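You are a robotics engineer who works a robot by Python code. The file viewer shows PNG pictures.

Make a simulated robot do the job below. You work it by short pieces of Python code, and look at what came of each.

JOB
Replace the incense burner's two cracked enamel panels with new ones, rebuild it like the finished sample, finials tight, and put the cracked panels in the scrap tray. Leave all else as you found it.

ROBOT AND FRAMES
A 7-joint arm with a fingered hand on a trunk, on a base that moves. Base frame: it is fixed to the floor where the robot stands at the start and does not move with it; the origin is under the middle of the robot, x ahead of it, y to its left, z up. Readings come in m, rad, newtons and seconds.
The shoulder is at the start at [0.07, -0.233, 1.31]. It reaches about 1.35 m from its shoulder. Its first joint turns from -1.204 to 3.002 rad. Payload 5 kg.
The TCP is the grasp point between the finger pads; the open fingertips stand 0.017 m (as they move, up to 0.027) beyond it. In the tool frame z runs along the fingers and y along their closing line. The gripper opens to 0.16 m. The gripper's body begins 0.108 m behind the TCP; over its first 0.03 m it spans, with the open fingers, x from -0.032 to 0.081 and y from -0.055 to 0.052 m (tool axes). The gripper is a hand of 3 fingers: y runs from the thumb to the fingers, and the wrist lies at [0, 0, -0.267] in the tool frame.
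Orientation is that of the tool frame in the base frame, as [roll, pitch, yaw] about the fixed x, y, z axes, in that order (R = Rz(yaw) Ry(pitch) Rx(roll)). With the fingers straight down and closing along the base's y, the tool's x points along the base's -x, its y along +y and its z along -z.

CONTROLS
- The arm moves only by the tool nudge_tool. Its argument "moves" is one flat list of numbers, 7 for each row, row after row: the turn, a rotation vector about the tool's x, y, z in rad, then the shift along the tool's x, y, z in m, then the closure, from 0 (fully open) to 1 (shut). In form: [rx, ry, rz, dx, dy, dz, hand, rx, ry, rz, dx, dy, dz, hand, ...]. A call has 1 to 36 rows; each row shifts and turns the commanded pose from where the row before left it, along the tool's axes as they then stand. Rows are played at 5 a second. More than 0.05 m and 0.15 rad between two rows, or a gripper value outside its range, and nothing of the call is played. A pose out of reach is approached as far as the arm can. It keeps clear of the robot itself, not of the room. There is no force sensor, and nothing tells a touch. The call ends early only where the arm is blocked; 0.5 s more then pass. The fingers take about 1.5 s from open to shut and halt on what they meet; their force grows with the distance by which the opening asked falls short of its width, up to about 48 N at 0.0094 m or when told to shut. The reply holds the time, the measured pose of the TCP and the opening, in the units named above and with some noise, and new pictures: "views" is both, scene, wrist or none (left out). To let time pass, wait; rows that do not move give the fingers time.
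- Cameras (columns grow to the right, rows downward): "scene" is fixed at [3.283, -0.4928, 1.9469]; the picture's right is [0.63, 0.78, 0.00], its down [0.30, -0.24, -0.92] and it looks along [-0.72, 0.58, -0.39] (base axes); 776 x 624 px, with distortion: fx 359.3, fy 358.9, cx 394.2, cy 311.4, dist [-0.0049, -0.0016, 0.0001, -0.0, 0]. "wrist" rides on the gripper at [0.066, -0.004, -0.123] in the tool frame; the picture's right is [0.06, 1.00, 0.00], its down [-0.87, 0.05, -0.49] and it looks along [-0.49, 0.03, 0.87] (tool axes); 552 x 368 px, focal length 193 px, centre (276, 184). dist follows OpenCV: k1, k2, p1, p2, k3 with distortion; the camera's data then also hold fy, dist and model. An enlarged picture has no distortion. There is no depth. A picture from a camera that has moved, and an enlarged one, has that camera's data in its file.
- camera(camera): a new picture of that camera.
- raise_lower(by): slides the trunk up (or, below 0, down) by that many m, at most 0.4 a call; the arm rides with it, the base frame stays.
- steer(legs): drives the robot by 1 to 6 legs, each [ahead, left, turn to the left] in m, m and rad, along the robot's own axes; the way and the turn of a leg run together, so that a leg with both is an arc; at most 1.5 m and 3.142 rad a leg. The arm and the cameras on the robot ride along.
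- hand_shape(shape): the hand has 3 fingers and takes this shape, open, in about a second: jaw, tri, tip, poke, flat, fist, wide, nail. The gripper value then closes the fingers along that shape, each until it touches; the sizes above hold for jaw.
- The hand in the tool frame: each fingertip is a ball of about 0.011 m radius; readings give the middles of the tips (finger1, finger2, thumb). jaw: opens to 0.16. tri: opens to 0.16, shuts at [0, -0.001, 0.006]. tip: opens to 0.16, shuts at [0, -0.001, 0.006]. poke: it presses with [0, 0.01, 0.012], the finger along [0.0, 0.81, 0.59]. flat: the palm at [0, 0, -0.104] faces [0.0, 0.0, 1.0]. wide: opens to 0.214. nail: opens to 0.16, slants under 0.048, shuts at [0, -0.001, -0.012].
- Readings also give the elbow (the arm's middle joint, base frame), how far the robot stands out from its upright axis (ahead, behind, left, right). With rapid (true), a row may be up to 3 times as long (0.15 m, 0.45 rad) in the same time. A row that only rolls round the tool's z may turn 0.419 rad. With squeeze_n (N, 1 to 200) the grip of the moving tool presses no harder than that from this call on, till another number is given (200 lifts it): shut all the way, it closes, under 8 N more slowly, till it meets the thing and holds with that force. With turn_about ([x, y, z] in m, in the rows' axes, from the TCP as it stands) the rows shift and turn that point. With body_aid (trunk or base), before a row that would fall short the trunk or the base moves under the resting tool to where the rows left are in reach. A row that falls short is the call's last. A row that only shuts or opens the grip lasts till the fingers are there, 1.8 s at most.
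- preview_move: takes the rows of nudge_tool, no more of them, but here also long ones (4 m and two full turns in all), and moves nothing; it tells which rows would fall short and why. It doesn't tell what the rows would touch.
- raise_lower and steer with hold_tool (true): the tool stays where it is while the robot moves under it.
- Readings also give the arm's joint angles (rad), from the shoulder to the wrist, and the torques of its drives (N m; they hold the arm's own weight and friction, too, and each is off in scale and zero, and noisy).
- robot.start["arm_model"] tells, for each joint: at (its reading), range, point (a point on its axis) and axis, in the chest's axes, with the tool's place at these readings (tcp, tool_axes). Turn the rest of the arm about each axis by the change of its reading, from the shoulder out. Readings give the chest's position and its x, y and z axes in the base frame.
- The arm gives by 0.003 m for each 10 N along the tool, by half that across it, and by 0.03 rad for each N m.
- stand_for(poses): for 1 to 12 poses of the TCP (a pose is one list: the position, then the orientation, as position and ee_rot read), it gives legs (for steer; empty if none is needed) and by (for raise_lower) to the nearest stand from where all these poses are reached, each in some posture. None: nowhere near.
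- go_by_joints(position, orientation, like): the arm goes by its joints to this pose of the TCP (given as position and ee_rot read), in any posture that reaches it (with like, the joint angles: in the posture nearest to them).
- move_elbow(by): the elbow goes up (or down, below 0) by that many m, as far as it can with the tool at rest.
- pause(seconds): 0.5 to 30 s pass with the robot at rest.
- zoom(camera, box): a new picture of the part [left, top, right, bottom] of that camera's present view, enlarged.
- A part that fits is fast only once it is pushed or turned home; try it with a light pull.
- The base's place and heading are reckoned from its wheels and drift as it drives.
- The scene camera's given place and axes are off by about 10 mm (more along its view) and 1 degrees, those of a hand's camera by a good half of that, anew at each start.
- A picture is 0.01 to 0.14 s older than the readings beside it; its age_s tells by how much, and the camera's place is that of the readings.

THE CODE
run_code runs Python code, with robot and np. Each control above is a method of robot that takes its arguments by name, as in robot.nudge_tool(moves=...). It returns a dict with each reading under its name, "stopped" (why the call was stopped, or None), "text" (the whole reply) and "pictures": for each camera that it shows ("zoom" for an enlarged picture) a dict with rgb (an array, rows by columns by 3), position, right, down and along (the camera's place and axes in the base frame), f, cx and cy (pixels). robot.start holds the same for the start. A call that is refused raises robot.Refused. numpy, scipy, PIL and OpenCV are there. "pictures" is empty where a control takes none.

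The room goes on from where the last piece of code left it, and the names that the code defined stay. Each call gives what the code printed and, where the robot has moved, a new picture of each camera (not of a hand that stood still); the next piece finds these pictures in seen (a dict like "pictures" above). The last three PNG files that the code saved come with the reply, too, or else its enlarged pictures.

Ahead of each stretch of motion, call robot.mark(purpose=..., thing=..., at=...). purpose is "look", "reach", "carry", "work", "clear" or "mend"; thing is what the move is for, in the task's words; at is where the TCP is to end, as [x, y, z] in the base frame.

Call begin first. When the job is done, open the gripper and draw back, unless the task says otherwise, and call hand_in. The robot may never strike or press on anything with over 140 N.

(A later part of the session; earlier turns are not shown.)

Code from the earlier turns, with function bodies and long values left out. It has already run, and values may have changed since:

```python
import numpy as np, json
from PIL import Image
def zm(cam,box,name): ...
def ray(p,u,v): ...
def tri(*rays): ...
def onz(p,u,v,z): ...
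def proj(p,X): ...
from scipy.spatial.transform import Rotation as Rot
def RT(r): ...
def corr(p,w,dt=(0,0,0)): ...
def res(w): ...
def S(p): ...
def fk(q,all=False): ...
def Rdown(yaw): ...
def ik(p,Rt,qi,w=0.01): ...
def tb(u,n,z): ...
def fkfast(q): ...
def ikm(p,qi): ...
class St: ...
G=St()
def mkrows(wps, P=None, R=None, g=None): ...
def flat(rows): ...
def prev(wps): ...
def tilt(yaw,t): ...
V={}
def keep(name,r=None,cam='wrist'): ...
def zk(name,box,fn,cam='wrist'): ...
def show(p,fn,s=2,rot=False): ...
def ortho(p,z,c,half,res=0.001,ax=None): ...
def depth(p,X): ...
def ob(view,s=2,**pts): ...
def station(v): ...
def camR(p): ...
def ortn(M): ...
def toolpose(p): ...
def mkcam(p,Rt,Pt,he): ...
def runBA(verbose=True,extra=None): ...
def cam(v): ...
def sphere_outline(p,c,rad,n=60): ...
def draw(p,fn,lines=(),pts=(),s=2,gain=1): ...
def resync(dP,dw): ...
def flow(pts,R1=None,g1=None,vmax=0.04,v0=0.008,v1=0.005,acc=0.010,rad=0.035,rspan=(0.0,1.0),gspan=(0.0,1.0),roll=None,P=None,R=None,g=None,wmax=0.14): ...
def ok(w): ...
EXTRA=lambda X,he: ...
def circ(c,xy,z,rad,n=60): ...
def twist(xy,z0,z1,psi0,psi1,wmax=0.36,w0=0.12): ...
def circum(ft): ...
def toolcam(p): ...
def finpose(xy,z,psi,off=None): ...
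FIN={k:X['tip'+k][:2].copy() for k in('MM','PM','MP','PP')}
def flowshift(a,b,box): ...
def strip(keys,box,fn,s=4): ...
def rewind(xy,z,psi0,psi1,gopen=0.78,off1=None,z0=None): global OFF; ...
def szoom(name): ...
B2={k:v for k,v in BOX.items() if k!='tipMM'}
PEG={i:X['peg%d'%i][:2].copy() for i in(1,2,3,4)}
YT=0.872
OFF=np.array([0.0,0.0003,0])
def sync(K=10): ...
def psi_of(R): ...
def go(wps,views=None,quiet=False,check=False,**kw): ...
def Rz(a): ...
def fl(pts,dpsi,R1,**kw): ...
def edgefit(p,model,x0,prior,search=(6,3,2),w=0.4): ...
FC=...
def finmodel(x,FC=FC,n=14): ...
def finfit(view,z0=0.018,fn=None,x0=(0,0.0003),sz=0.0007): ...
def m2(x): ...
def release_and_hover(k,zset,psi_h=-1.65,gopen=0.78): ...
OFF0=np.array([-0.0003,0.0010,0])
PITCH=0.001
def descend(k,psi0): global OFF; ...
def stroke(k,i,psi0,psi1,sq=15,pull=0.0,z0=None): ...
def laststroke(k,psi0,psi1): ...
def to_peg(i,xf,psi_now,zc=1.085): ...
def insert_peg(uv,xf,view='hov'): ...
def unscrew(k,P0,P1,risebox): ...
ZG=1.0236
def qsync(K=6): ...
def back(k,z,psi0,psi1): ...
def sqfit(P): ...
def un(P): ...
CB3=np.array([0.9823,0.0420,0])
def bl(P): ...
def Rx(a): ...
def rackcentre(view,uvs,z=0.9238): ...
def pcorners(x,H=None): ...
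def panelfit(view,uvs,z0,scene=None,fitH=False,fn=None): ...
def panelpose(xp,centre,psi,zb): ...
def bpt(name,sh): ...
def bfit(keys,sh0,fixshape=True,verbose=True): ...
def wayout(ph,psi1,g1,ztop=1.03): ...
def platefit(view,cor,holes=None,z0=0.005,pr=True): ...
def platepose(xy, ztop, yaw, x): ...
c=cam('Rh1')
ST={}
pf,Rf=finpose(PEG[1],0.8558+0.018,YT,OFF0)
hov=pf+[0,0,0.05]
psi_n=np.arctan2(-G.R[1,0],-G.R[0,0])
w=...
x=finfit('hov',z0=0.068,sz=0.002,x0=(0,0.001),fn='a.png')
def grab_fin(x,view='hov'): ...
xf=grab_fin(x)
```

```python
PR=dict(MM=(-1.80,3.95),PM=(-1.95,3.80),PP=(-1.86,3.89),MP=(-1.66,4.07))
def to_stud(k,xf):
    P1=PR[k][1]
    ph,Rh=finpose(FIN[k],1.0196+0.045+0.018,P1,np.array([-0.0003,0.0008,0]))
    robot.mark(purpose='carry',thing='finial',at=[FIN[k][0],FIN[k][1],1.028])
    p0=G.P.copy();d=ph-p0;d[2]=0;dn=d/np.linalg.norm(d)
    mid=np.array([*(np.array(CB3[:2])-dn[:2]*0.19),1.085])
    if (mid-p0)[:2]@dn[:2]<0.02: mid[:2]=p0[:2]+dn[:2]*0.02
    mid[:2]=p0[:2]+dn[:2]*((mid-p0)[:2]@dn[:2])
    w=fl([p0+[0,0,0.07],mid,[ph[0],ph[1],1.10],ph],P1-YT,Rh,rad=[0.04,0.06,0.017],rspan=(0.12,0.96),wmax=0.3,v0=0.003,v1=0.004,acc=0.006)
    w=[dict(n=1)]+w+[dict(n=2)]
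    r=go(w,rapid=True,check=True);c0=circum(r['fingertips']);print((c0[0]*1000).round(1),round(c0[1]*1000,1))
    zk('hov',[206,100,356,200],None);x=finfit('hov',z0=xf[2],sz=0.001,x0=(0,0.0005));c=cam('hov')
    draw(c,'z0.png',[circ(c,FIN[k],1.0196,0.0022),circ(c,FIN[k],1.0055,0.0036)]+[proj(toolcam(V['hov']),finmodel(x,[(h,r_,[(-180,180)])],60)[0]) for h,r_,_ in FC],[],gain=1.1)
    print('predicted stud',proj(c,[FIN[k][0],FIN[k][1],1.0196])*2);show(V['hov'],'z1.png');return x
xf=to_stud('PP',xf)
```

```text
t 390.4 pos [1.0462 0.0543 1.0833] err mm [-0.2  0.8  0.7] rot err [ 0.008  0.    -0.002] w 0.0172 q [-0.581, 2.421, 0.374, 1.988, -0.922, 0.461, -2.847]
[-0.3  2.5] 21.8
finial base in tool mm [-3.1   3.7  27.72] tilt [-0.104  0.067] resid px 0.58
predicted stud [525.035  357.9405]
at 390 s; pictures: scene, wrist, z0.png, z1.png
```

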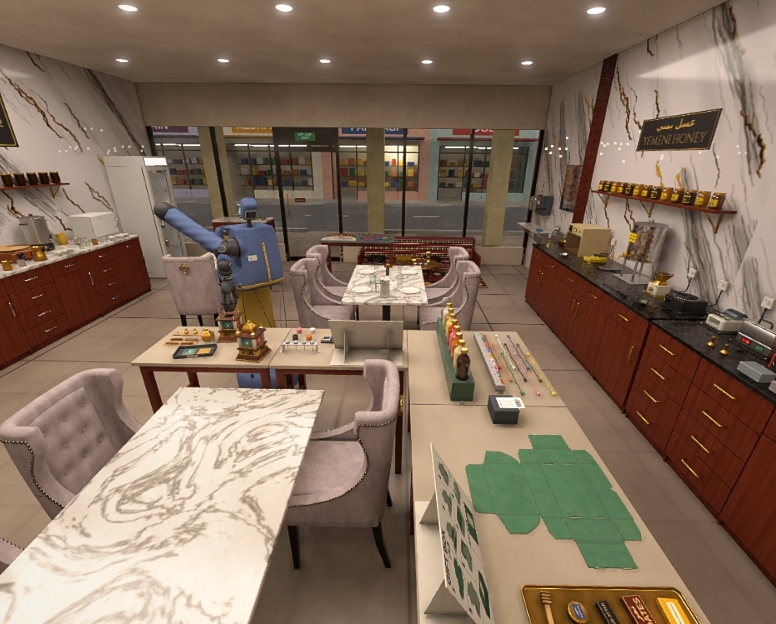

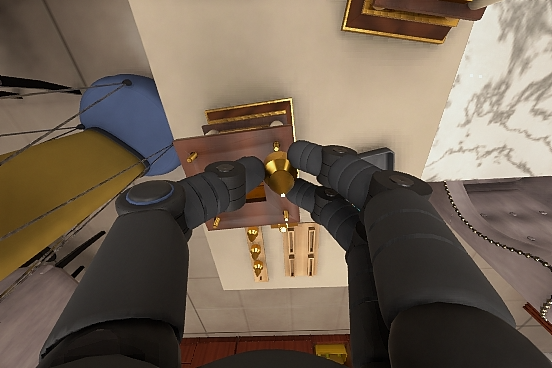

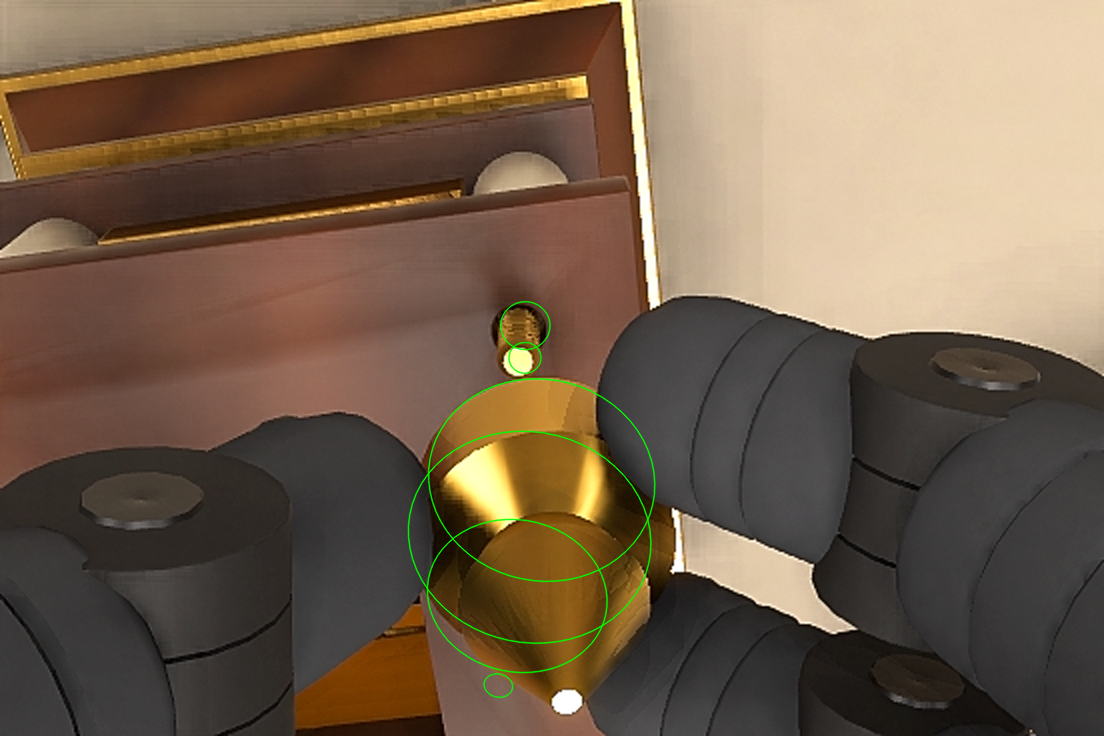

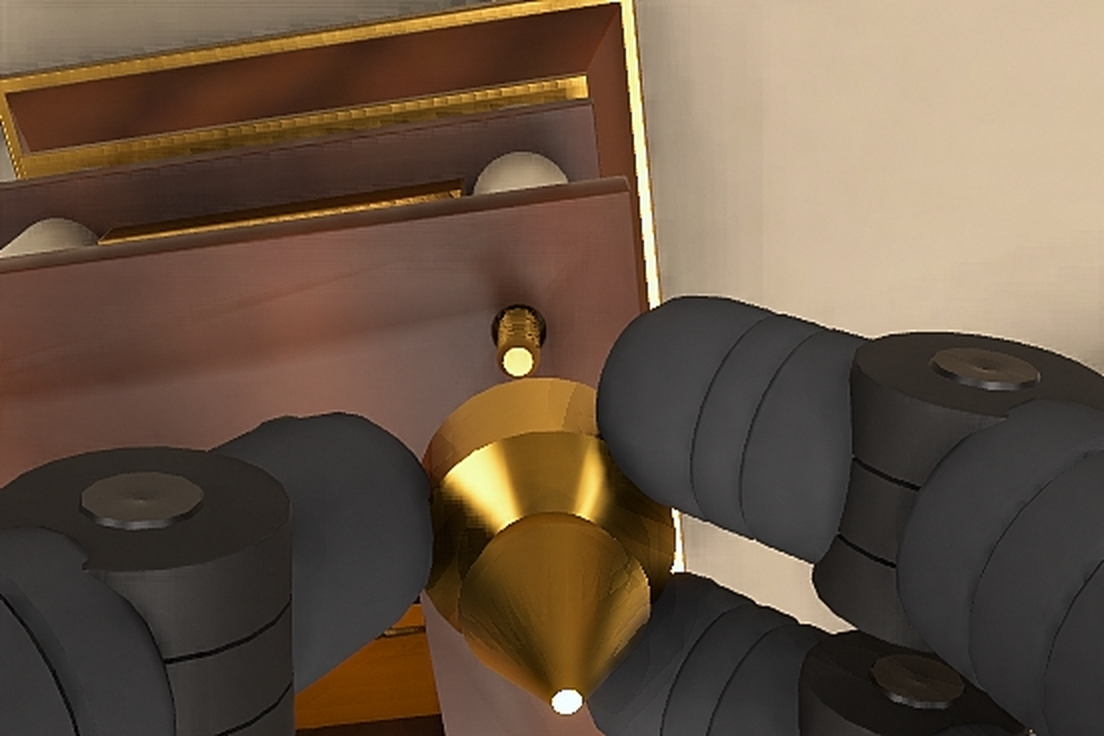

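```python
def finfit2(view,z0=0.0182,fn=None,sz=0.0007,pr=True):
    tc=toolcam(V[view]);res=[]
    for y0 in (-0.001,0.001,0.003):
        for t0 in (-0.04,0,0.05):
            for x0 in (-0.001,0.001):
                try:
                    x,e,tg_=edgefit(tc,finmodel,[x0,y0,z0,t0,0],lambda x:np.r_[(x[2]-z0)/sz,x[3:]/0.06],search=(8,4,2,2))
                    res.append((e+abs(x[2]-z0)*100,x,e))
                except Exception as ex: pass
    res.sort(key=lambda a:a[0]);x,e=res[0][1:]
    if fn: draw(tc,fn,[proj(tc,finmodel(x,[(h,r_,[(-180,180)])],60)[0]) for h,r_,_ in FC],[],gain=1.2)
    if pr: print('finial base in tool mm',(x[:3]*1000).round(2),'tilt',x[3:].round(3),'resid px',round(e,2),'next',[round(a[0],2) for a in res[:4]])
    return x
xf=finfit2('hov',fn='a.png')
c=cam('hov');print(onz(c,517/2,360.5/2,1.0196),onz(c,519/2,329/2,1.0058),FIN['PP'])
```

```text
finial base in tool mm [-0.05  2.63 18.99] tilt [0.053 0.032] resid px 0.2 next [np.float64(0.28), np.float64(0.28), np.float64(0.28), np.float64(0.28)]
[1.0456 0.0532 1.0196] [1.0458 0.0531 1.0058] [1.0467 0.0527]
at 390 s; pictures: a.png
```

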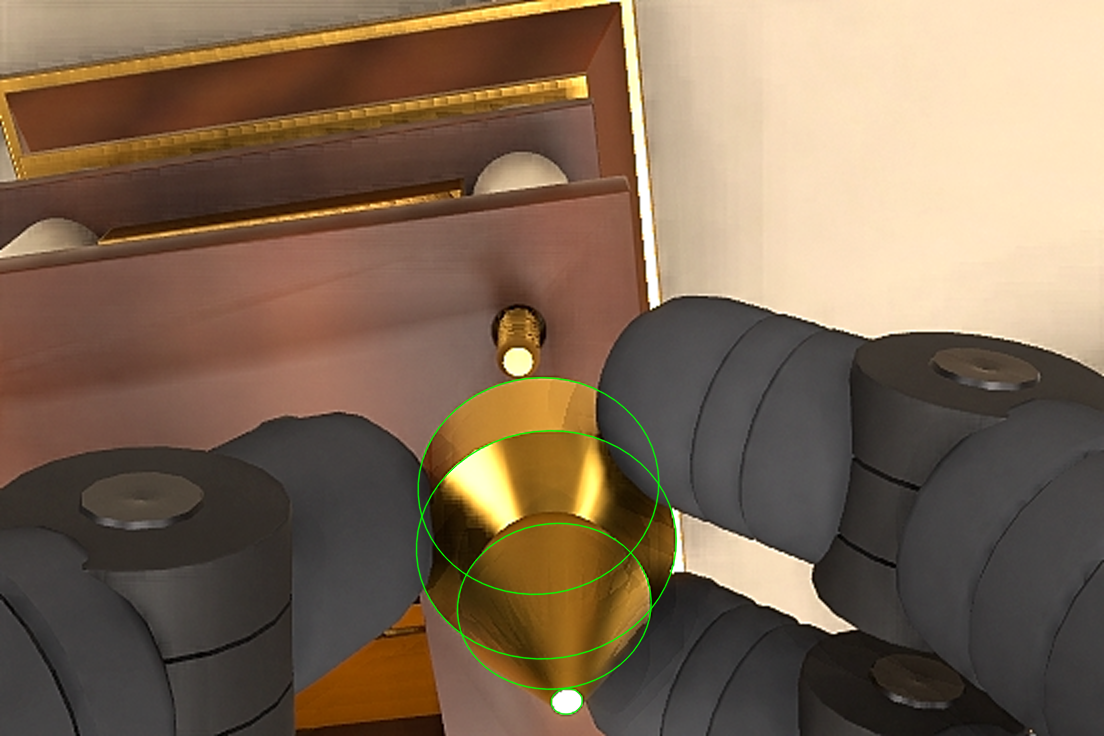

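```python
class H: pass
def heldpose(zb,psi):
    R=Rdown(psi)@H.Rrel.T;return np.array([H.xy[0],H.xy[1],zb])-R@H.b,R
def on_stud(k,uv,xf,zb=1.0156,view='hov'):
    c=cam(view);Rt,Pt=c['tool'];s=onz(c,uv[0]/2,uv[1]/2,1.0196);qsync()
    e=Pt-G.P;H.k=k;H.b=xf[:3].copy();H.Rrel=Rot.from_rotvec([xf[3],xf[4],0]).as_matrix();H.xy=s[:2]-e[:2]
    print('stud',s.round(4),'track err',(e*1000).round(1),'axis vs FIN mm',((H.xy-FIN[k])*1000).round(1))
    pp,R1=heldpose(zb,PR[k][1]);pa,_=heldpose(1.030,PR[k][1])
    r=go(flow([pa,pp],R1=R1,vmax=0.015,v0=0.005,v1=0.0015,acc=0.002,rad=0.008,rspan=(0,0.6))+[dict(n=1)],check=True)
    zk('tmp',[206,100,356,200],None);x=finfit2('tmp',z0=xf[2],sz=0.002,fn='a.png');print(r['joint torques']);return x
x=on_stud('PP',(517,360.5),xf)
szoom('S_f1');Image.fromarray(V['S_f1']['rgb']).save('b.png')
```

```text
stud [1.0456 0.0532 1.0196] track err [1.3 1.4 0.7] axis vs FIN mm [-2.3 -0.9]
t 392.5 pos [1.0427 0.056  1.0345] err mm [0.3 1.  0.1] rot err [ 0.003  0.003 -0.003] w 0.0173 q [-0.675, 2.409, 0.422, 2.016, -0.96, 0.339, -2.815]
finial base in tool mm [ 0.13  2.69 19.08] tilt [0.053 0.042] resid px 0.2 next [np.float64(0.21), np.float64(0.22), np.float64(0.22), np.float64(0.34)]
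[36.58, 20.03, 13.43, -6.67, -0.5, -0.12, 0.19]
at 392 s; pictures: scene, wrist, a.png, b.png
```

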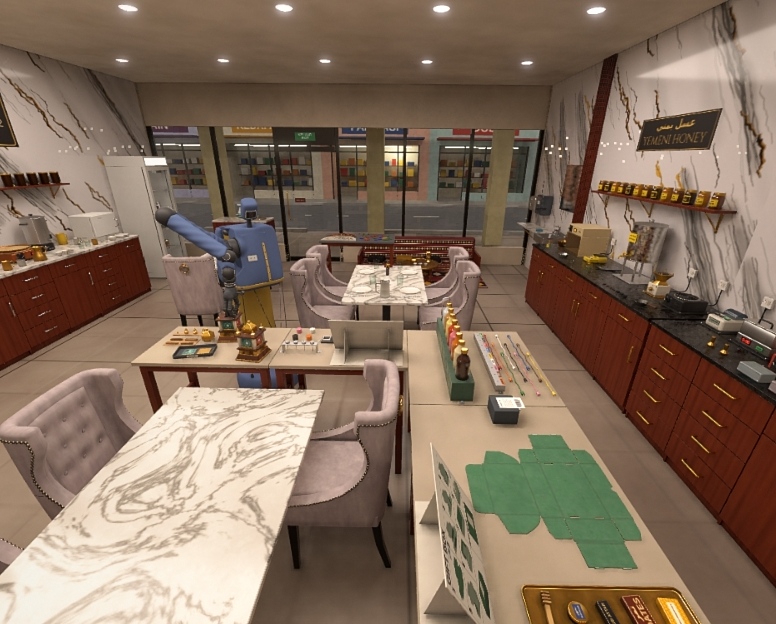

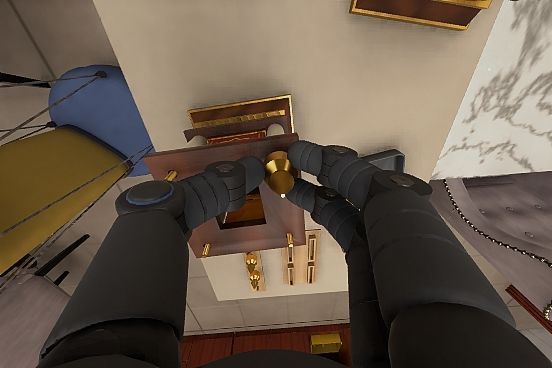

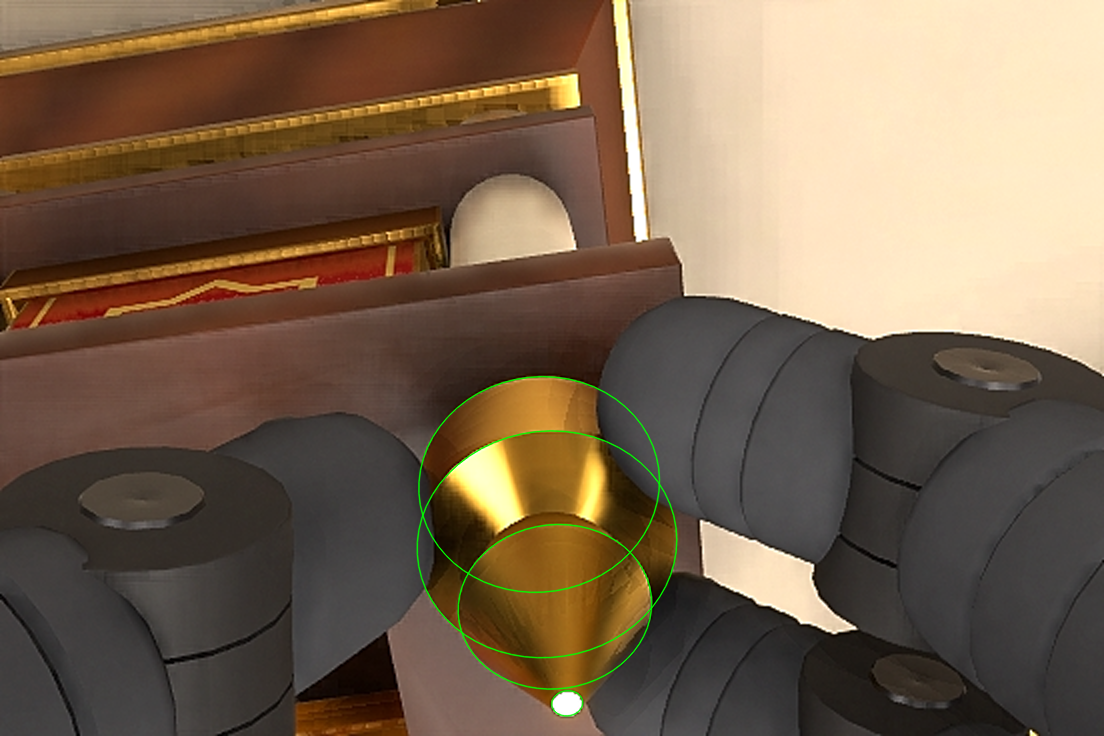

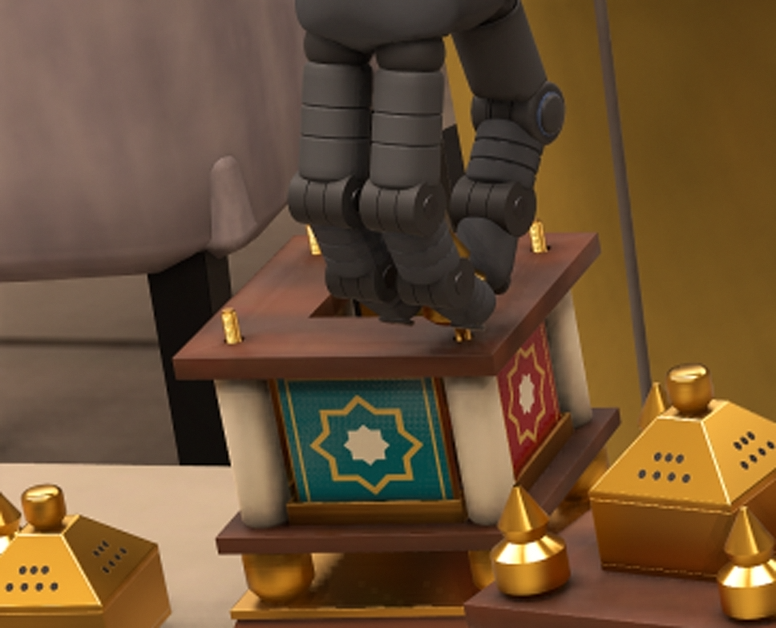

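```python
def first_stroke(k,zb0=1.0090):
    P0,P1=PR[k];robot.mark(purpose='work',thing='finial',at=[FIN[k][0],FIN[k][1],ZG])
    pp,R1=heldpose(zb0,P1)
    w=flow([pp],R1=R1,vmax=0.003,v0=0.002,v1=0.0015,acc=0.001)
    tot=P0-P1;x=np.linspace(0,abs(tot),400);v=np.minimum(0.36,np.sqrt(0.08**2+2*0.06*np.minimum(x,abs(tot)-x+0.1)))
    T=np.r_[0,np.cumsum(np.diff(x)/((v[1:]+v[:-1])/2))];n=int(np.ceil(T[-1]));xy0=H.xy.copy()
    for xi in np.interp(np.arange(1,n+1)/n*T[-1],T,x):
        H.xy=xy0+(np.array(FIN[k])-xy0)*min(1,xi/1.5)
        p,R=heldpose(zb0-xi/(2*np.pi)*PITCH,P1-xi);w.append(dict(p=p,R=R,n=1))
    r=go(w,rapid=True,check=True);c0=circum(r['fingertips']);print((c0[0]*1000).round(1),round(c0[1]*1000,1),r['joint torques'])
    zk('tmp',[206,100,356,200],None);x=finfit2('tmp',z0=H.b[2],sz=0.002,fn='a.png');Rt,Pt=cam('tmp')['tool'];print('base',(Pt+Rt@x[:3]).round(4));return x
x=first_stroke('PP')
szoom('S_f2');Image.fromarray(V['S_f2']['rgb']).save('b.png')
for k_ in ('star','foot','deckR'): print(k_,flowshift(V['S_p1'],V['S_f2'],B2[k_]))
```

```text
t 397.4 pos [1.0433 0.0541 1.0289] err mm [-0.1 -0.3  2. ] rot err [ 0.001  0.002 -0.007] w 0.0177 q [-0.822, 2.238, 0.7, 2.014, -1.19, 0.229, 2.887]
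[-1.   2.2] 21.5 [35.84, 20.25, 16.12, -5.42, 0.65, -0.22, -0.02]
finial base in tool mm [-0.55  2.34 18.84] tilt [0.046 0.024] resid px 0.14 next [np.float64(0.16), np.float64(0.18), np.float64(0.18), np.float64(0.18)]
base [1.0461 0.0526 1.0105]
star (np.float64(0.01), np.float64(-0.0), 1.0)
foot (np.float64(-0.0), np.float64(0.01), 1.0)
deckR (np.float64(0.0), np.float64(-0.03), 1.0)
at 397 s; pictures: scene, wrist, a.png, b.png
```

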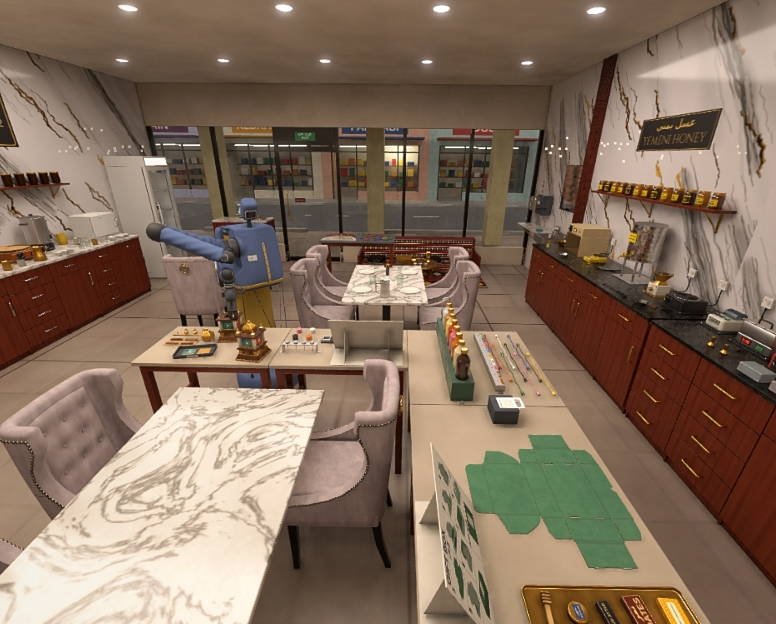

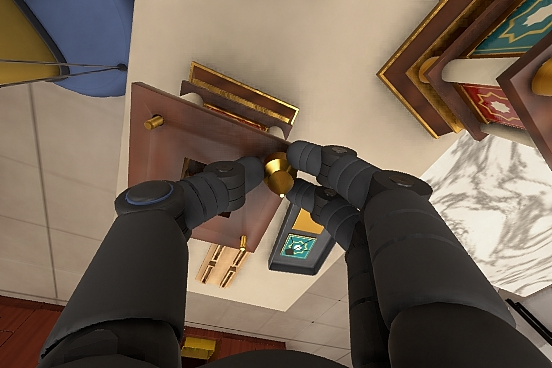

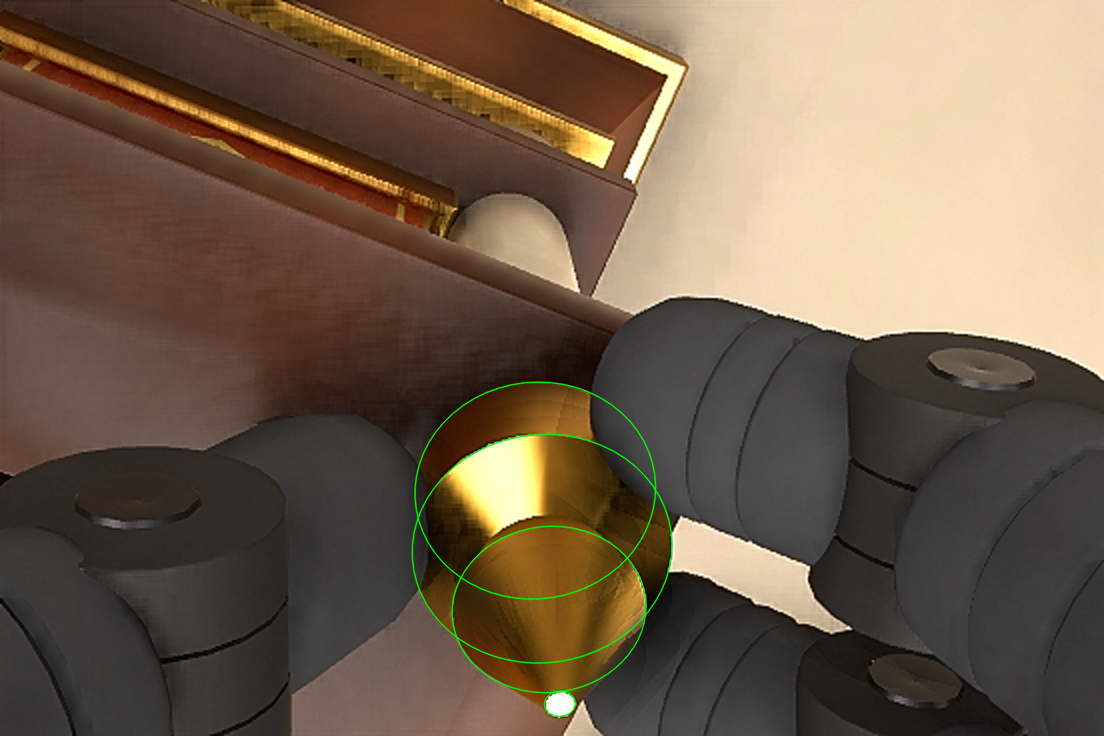

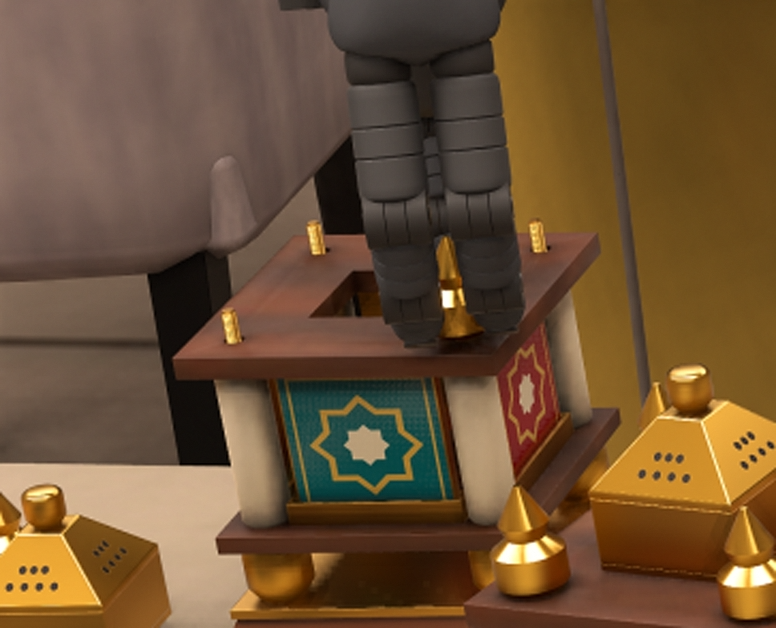

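```python
OFF=OFF0.copy();k='PP';P0,P1=PR[k];z=ZG+0.0036
back(k,z,P1,P0)
szoom('S_f3')
z=stroke(k,1,P1,P0,sq=10,pull=0.0,z0=z-0.0004)+0.0004
szoom('S_f4')
def tips(keys,box,fn,s=4):
    ims=[V[k_]['rgb'][box[1]:box[3],box[0]:box[2]] for k_ in keys];im=Image.fromarray(np.hstack(ims));im=im.resize((im.width*s,im.height*s),Image.BICUBIC)
    from PIL import ImageDraw;d=ImageDraw.Draw(im)
    for y in range((box[1]+9)//10*10,box[3],10): d.line([(0,(y-box[1]+.5)*s),(12,(y-box[1]+.5)*s)],fill=(0,255,0));d.text((14,(y-box[1])*s-4),str(y),fill=(0,255,0))
    im.save(fn)
tips(['S_z1','S_f2','S_f3','S_f4'],(415,220,485,350),'a.png')
```

```text
drift [0.7 0.7 0.3]
stroke 1 t 409.1 err [ 0.6 -1.1  0.2] q7 2.843 centre [-0.  -0.8] [ 0.3 -1.4] 21.7 tq [35.2, 19.98, 16.08, -3.17, -0.46, 0.02, 0.08]
at 409 s; pictures: scene, wrist, a.png
```

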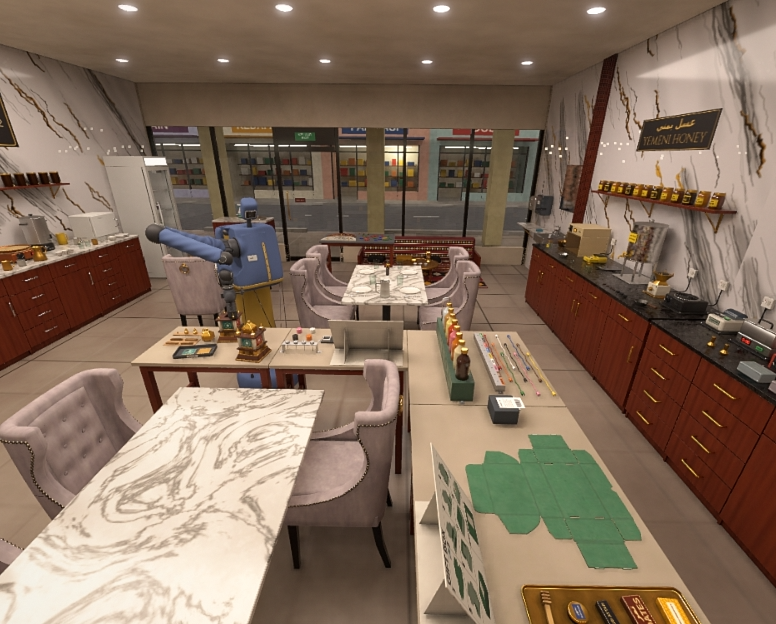

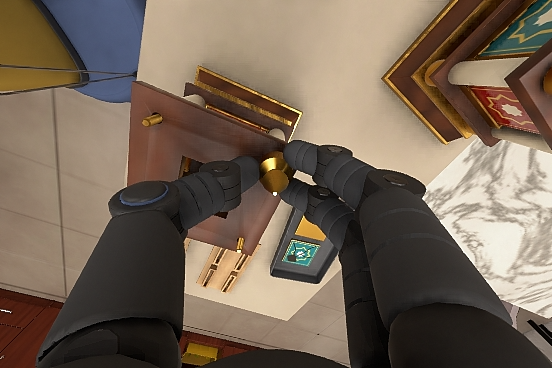

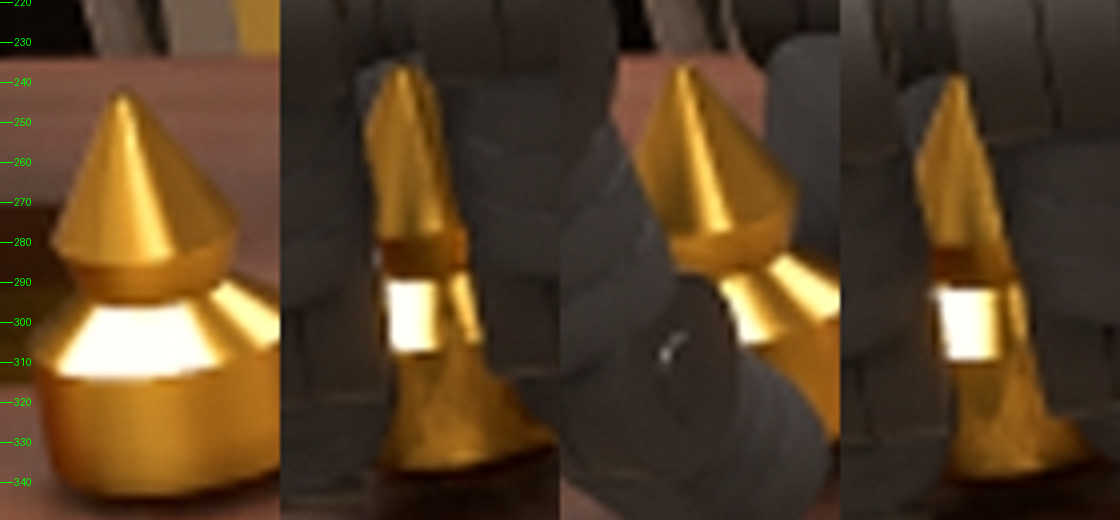

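```python
def band(key,x0,x1,y0,y1):
    g=V[key]['rgb'][y0:y1,x0:x1,2].astype(float).mean(1);d=np.diff(g)
    out=[]
    for sg in (1,-1):
        e=sg*d;i=int(np.argmax(e));a,b=max(0,i-3),i+4;ww=np.clip(e[a:b],0,None);out.append(y0+0.5+(np.arange(a,a+len(ww))*ww).sum()/ww.sum())
    return np.round(out,2)
for kk in ['S_z1','S_f2','S_f4']: print(kk,band(kk,444,450,280,325))
for i in (2,3):
    back(k,z,P1,P0)
    z=stroke(k,i,P1,P0,sq=10,pull=0.0,z0=z-0.0003)+0.0003
    szoom('S_g%d'%i);print(band('S_g%d'%i,444,450,280,325),[flowshift(V['S_p1'],V['S_g%d'%i],B2[k_])[:2] for k_ in ('star','foot','deckR')])
tips(['S_z1','S_f4','S_g2','S_g3'],(415,220,485,350),'a.png')
```

```text
S_z1 [296.62 314.15]
S_f2 [289.95 307.24]
S_f4 [291.93 309.43]
  drift [-0.1  0.1 -0.3]
stroke 2 t 419.9 err [-0.2  0.7  1. ] q7 2.845 centre [-0.6  1.6] [-0.7  0.6] 21.1 tq [35.86, 20.09, 14.98, -4.65, -0.04, -0.7, 0.09]
[294.09 311.34] [(np.float64(0.06), np.float64(-0.01)), (np.float64(-0.01), np.float64(0.14)), (np.float64(0.04), np.float64(0.0))]
  drift [ 0.2  0.3 -0.4]
stroke 3 t 430.3 err [ 0.5 -0.5 -0.6] q7 2.841 centre [-0.9 -0.2] [-0.9  0.4] 21.2 tq [36.59, 19.54, 16.05, -4.68, 0.06, -0.46, 0.06]
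[295.96 313.51] [(np.float64(0.31), np.float64(-0.08)), (np.float64(0.02), np.float64(0.13)), (np.float64(0.1), np.float64(-0.03))]
at 430 s; pictures: scene, wrist, a.png
```

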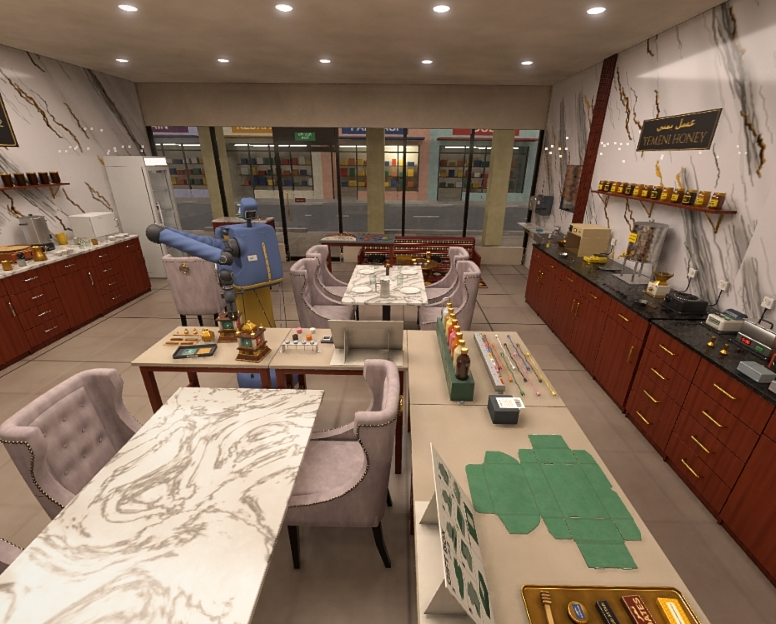

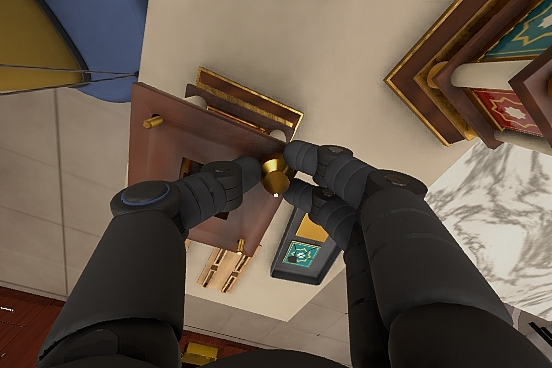

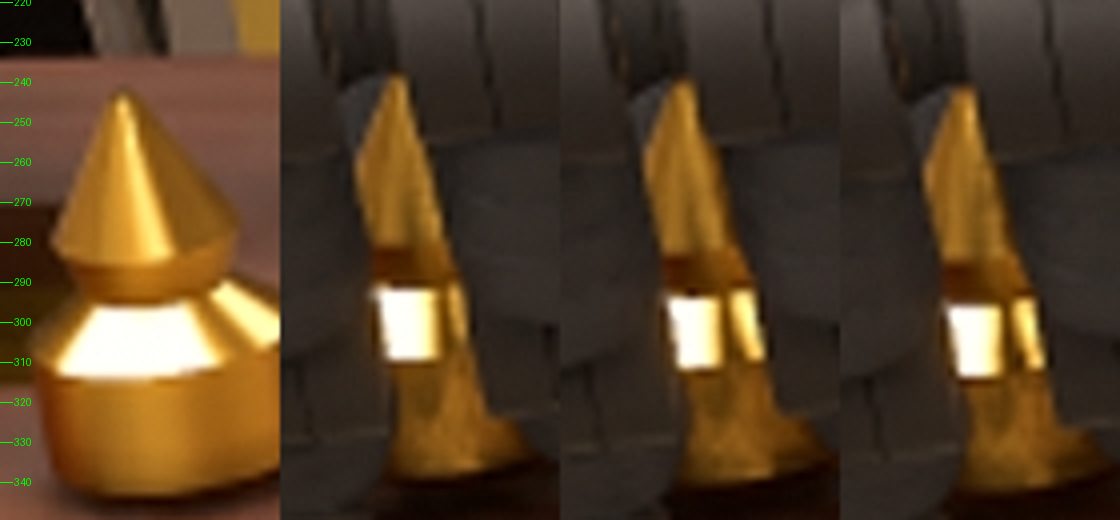

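```python
back(k,z,P1,P0)
szoom('S_h0')
def bshift(ref,key):
    o=[]
    for k_ in ('star','foot','deckR'):
        s=flowshift(V[ref],V[key],B2[k_]);o.append(None if s is None else (float(s[0]),float(s[1])))
    return o
def tstep(k,z,psi_a,psi_b,sq=None,ref='S_h0',wmax=0.2):
    kw={} if sq is None else dict(squeeze_n=sq)
    r=go(twist(FIN[k],z,z,psi_a,psi_b,wmax=wmax,w0=0.1),rapid=True,quiet=True,**kw)
    szoom('S_tmp');c0=circum(r['fingertips']);Ra=Rot.from_euler('xyz',r['ee_rot']).as_matrix();er=Rot.from_matrix(G.R.T@Ra).as_rotvec()
    b=bshift(ref,'S_tmp')
    print('psi %.2f'%psi_b,'tq7',r['joint torques'][6],'rot err',er.round(3),'circ',(c0[0]*1000).round(1),round(c0[1]*1000,1),'tips',(np.array(r['fingertips'])[:,:2]*1000).round(1).ravel(),'burner',b)
    return max([np.hypot(*a) if a is not None else 9 for a in b]),r
go([dict(g=1.0,n=1)],squeeze_n=18,quiet=True)
psi=P1;z=ZG+0.0002
m,r=tstep(k,z,psi,psi-1.1,wmax=0.3);psi-=1.1
for i in range(5):
    if m>1.5: break
    m,r=tstep(k,z,psi,psi-0.25);psi-=0.25
Image.fromarray(V['S_tmp']['rgb']).save('a.png')
```

```text
drift [ 0.2  0.3 -0.3]
psi 2.79 tq7 -0.07 rot err [ 0.004 -0.    -0.003] circ [-1.   2.1] 21.4 tips [ 14.8  16.5 -14.8  18.5   0.5 -19.3] burner [(0.08, -0.01), (-0.06, -0.01), (0.09, 0.06)]
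psi 2.54 tq7 0.07 rot err [ 0.002 -0.004 -0.002] circ [-1.   2.1] 21.4 tips [ 14.8  16.5 -14.8  18.5   0.5 -19.3] burner [(0.07, 0.0), (-0.06, -0.01), (0.09, 0.07)]
psi 2.29 tq7 -0.05 rot err [ 0.002 -0.002 -0.004] circ [-1.4  1.9] 21.3 tips [ 15.2  15.2 -14.8  18.5   0.5 -19.3] burner [(0.06, 0.0), (-0.08, -0.01), (0.09, 0.07)]
psi 2.04 tq7 0.05 rot err [ 0.007 -0.002  0.   ] circ [-1.2  3.2] 18.6 tips [ 15.5  11.5 -15.7  14.9   0.4 -15.3] burner [(-0.01, 0.03), (-0.09, -0.02), (0.09, 0.02)]
psi 1.79 tq7 -0.04 rot err [ 0.002  0.002 -0.004] circ [-1.2  2.1] 17.5 tips [ 14.6   9.5 -14.4  13.6   0.4 -15.3] burner [(-0.18, -0.04), (-0.11, -0.1), (0.02, -0.05)]
psi 1.54 tq7 0.13 rot err [ 0.001 -0.    -0.004] circ [-1.2  2.1] 17.5 tips [ 14.6   9.5 -14.4  13.6   0.4 -15.3] burner [(-0.45, -0.24), (-0.23, -0.35), (-0.31, -0.42)]
at 442 s; pictures: scene, wrist, a.png
```

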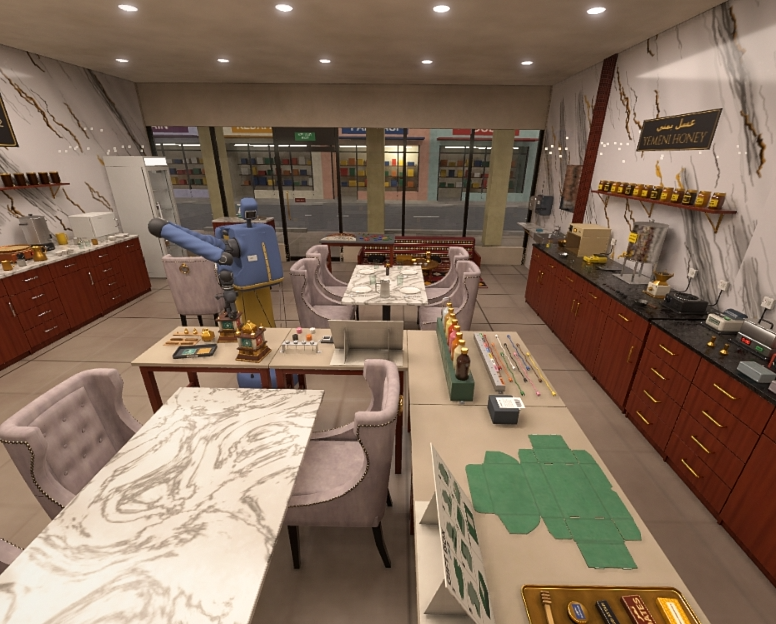

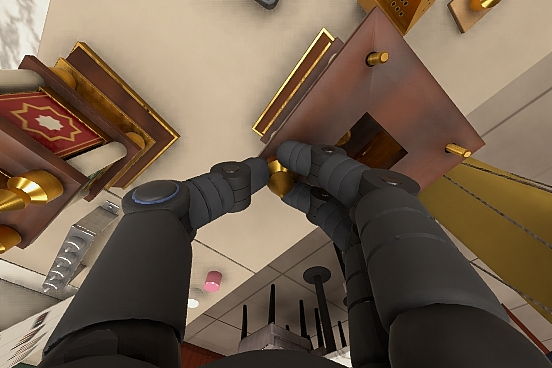

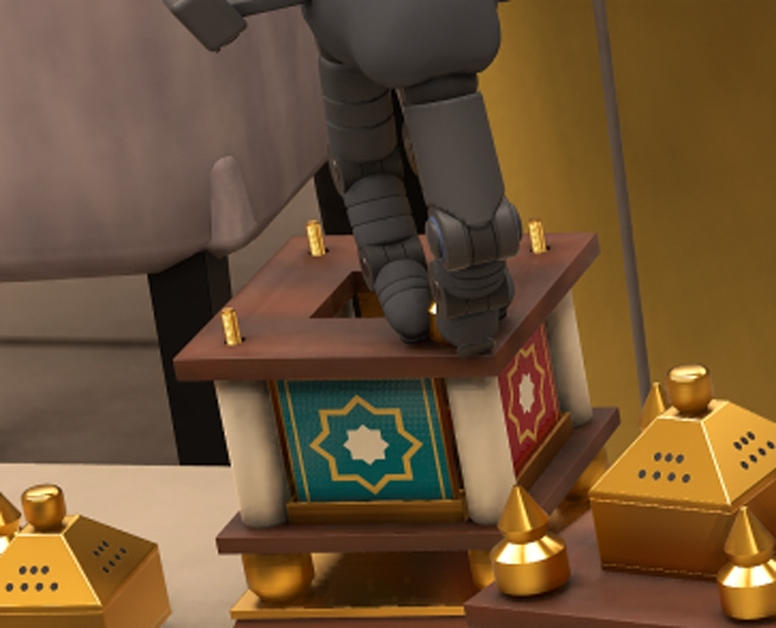

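```python
zk('tg0',[236,140,326,200],None)
for i in range(2):
    m,r=tstep(k,z,psi,psi-0.25,sq=25);psi-=0.25
    zk('tg%d'%(i+1),[236,140,326,200],None)
    if m>2.0: break
Image.fromarray(np.vstack([np.hstack([V['tg0']['rgb'],V['tg1']['rgb']]),np.hstack([V['tg2']['rgb'],V['tg2']['rgb']*0])]) if 'tg2' in V else np.hstack([V['tg0']['rgb'],V['tg1']['rgb']])).save('a.png')
```

```text
psi 1.29 tq7 0.03 rot err [ 0.001 -0.    -0.004] circ [-2.2  4. ] 17.1 tips [ 14.6   7.  -15.4  14.8  -0.1 -13. ] burner [(0.68, -1.39), (1.74, -0.96), (-0.27, -2.0)]
at 443 s; pictures: scene, wrist, a.png
```

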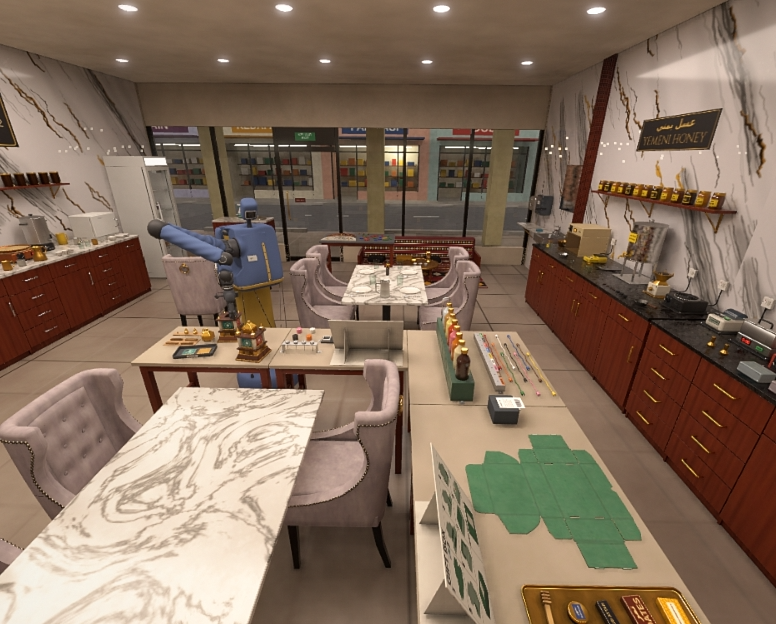

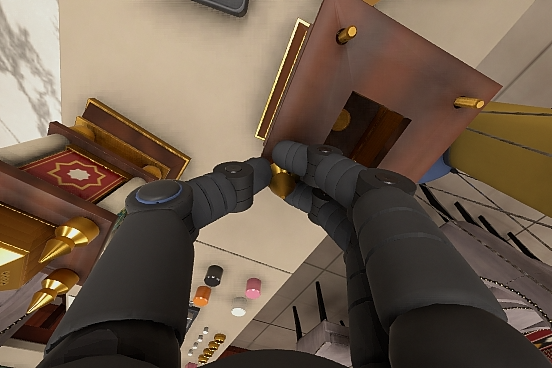

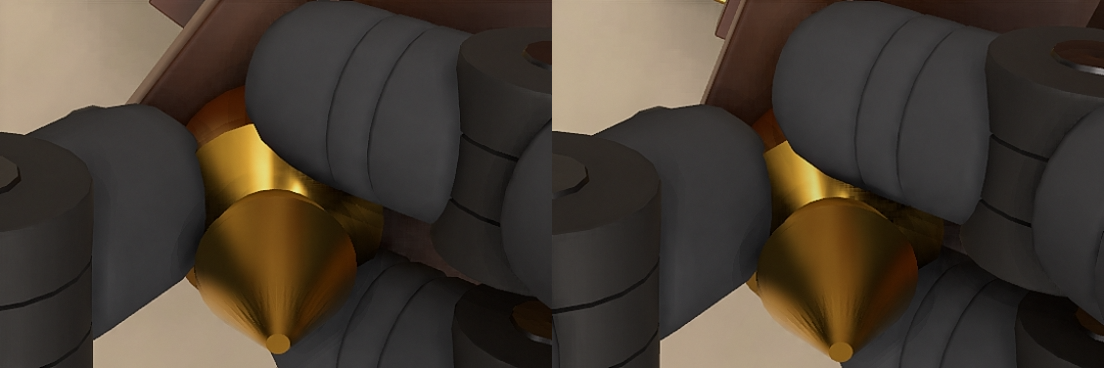

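```python
print(r['fingertips'],r['position'],G.P,r['joint torques'])
robot.mark(purpose='clear',thing='finial',at=[FIN[k][0],FIN[k][1],1.085])
r=go([dict(g=0.76,n=1)]);print(qsync(),r['fingertips'])
szoom('S_h1');print(bshift('S_h0','S_h1'))
zk('tg3',[206,100,356,200],None);x=finfit2('tg3',z0=0.018,sz=0.002,fn='a.png');Rt,Pt=cam('tg3')['tool'];print('base',(Pt+Rt@x[:3]).round(4))
Image.fromarray(V['S_h1']['rgb']).save('b.png')
```

```text
[[0.0146, 0.007, 0.004], [-0.0154, 0.0148, 0.005], [-0.0001, -0.013, 0.0029]] [1.0479, 0.0508, 1.0229] [1.0476 0.0522 1.0238] [36.36, 22.06, 16.41, -3.38, 0.0, 0.99, 0.03]
t 444.8 pos [1.0479 0.0521 1.0251] err mm [ 0.3 -0.1  1.3] rot err [0.001 0.004 0.004] w 0.0393 q [-0.784, 2.271, 0.611, 1.976, -1.108, 0.316, -0.3]
[-0.1  0.3 -0.1] [[0.015, 0.0308, 0.0059], [-0.0153, 0.0295, 0.0069], [0.0004, -0.0313, 0.0047]]
[(2.89, -2.34), (3.62, -1.52), (-0.83, -3.19)]
finial base in tool mm [-1.83  4.14 19.02] tilt [-0.001 -0.004] resid px 0.19 next [np.float64(0.3), np.float64(0.3), np.float64(0.33), np.float64(0.49)]
base [1.0441 0.0555 1.0064]
at 445 s; pictures: scene, wrist, a.png, b.png
```

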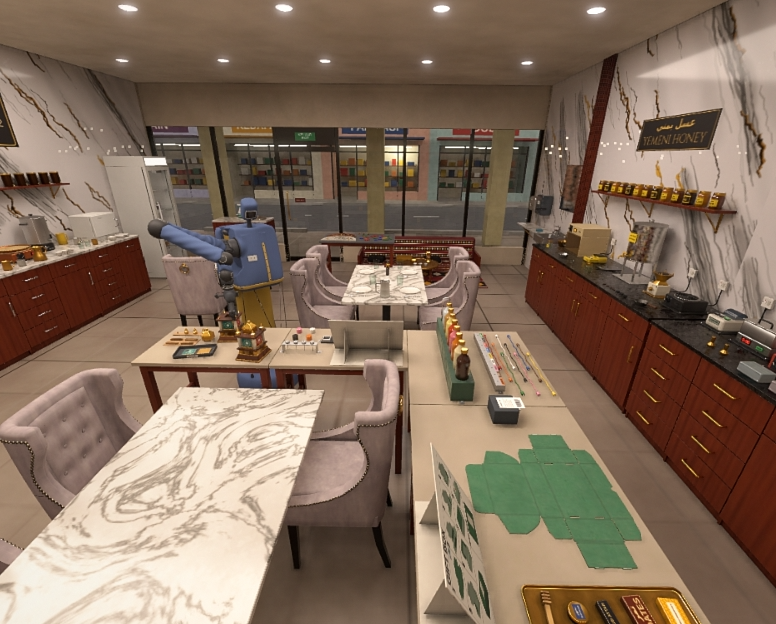

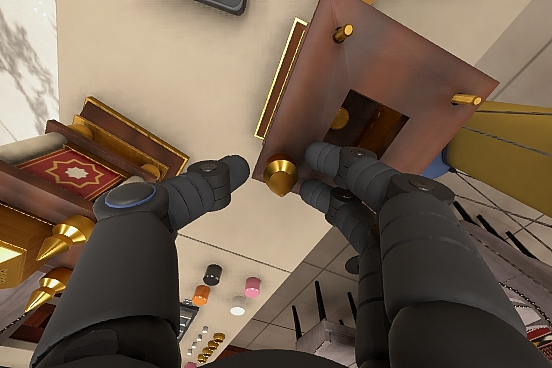

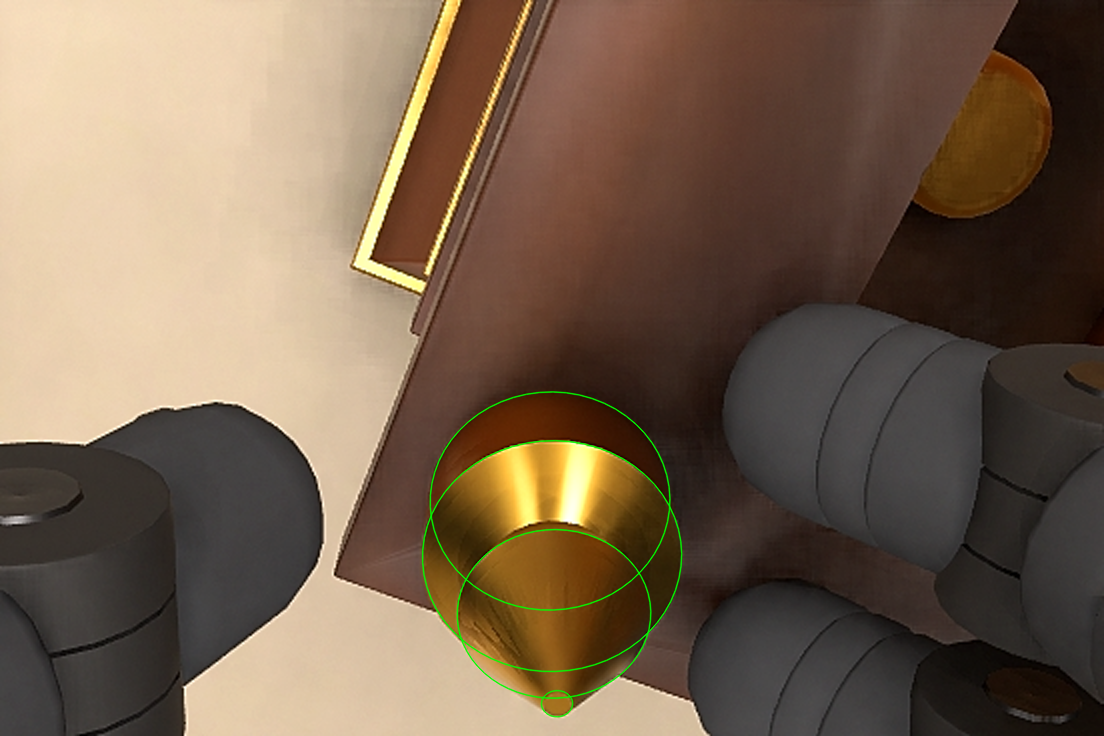

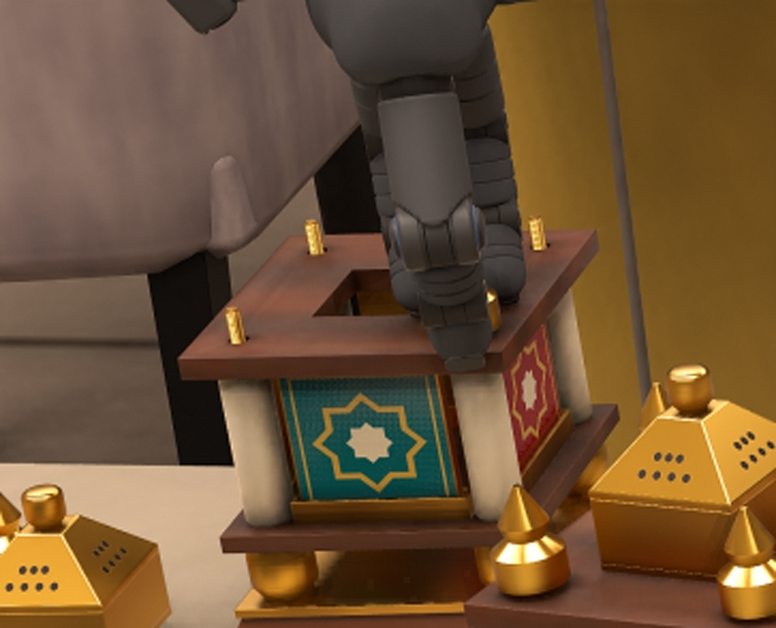

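```python
FIN0={k_:np.array(v_[:2]) for k_,v_ in FIN.items()}
zk('bz',[226,0,526,200],None);show(V['bz'],'a.png')
c=cam('bz')
for k_ in FIN: print(k_,(proj(c,[*FIN0[k_],1.0196])*2).round(0))
```

```text
MM [906. 376.]
PM [443. 100.]
MP [558. 777.]
PP [187. 632.]
at 445 s; pictures: a.png
```

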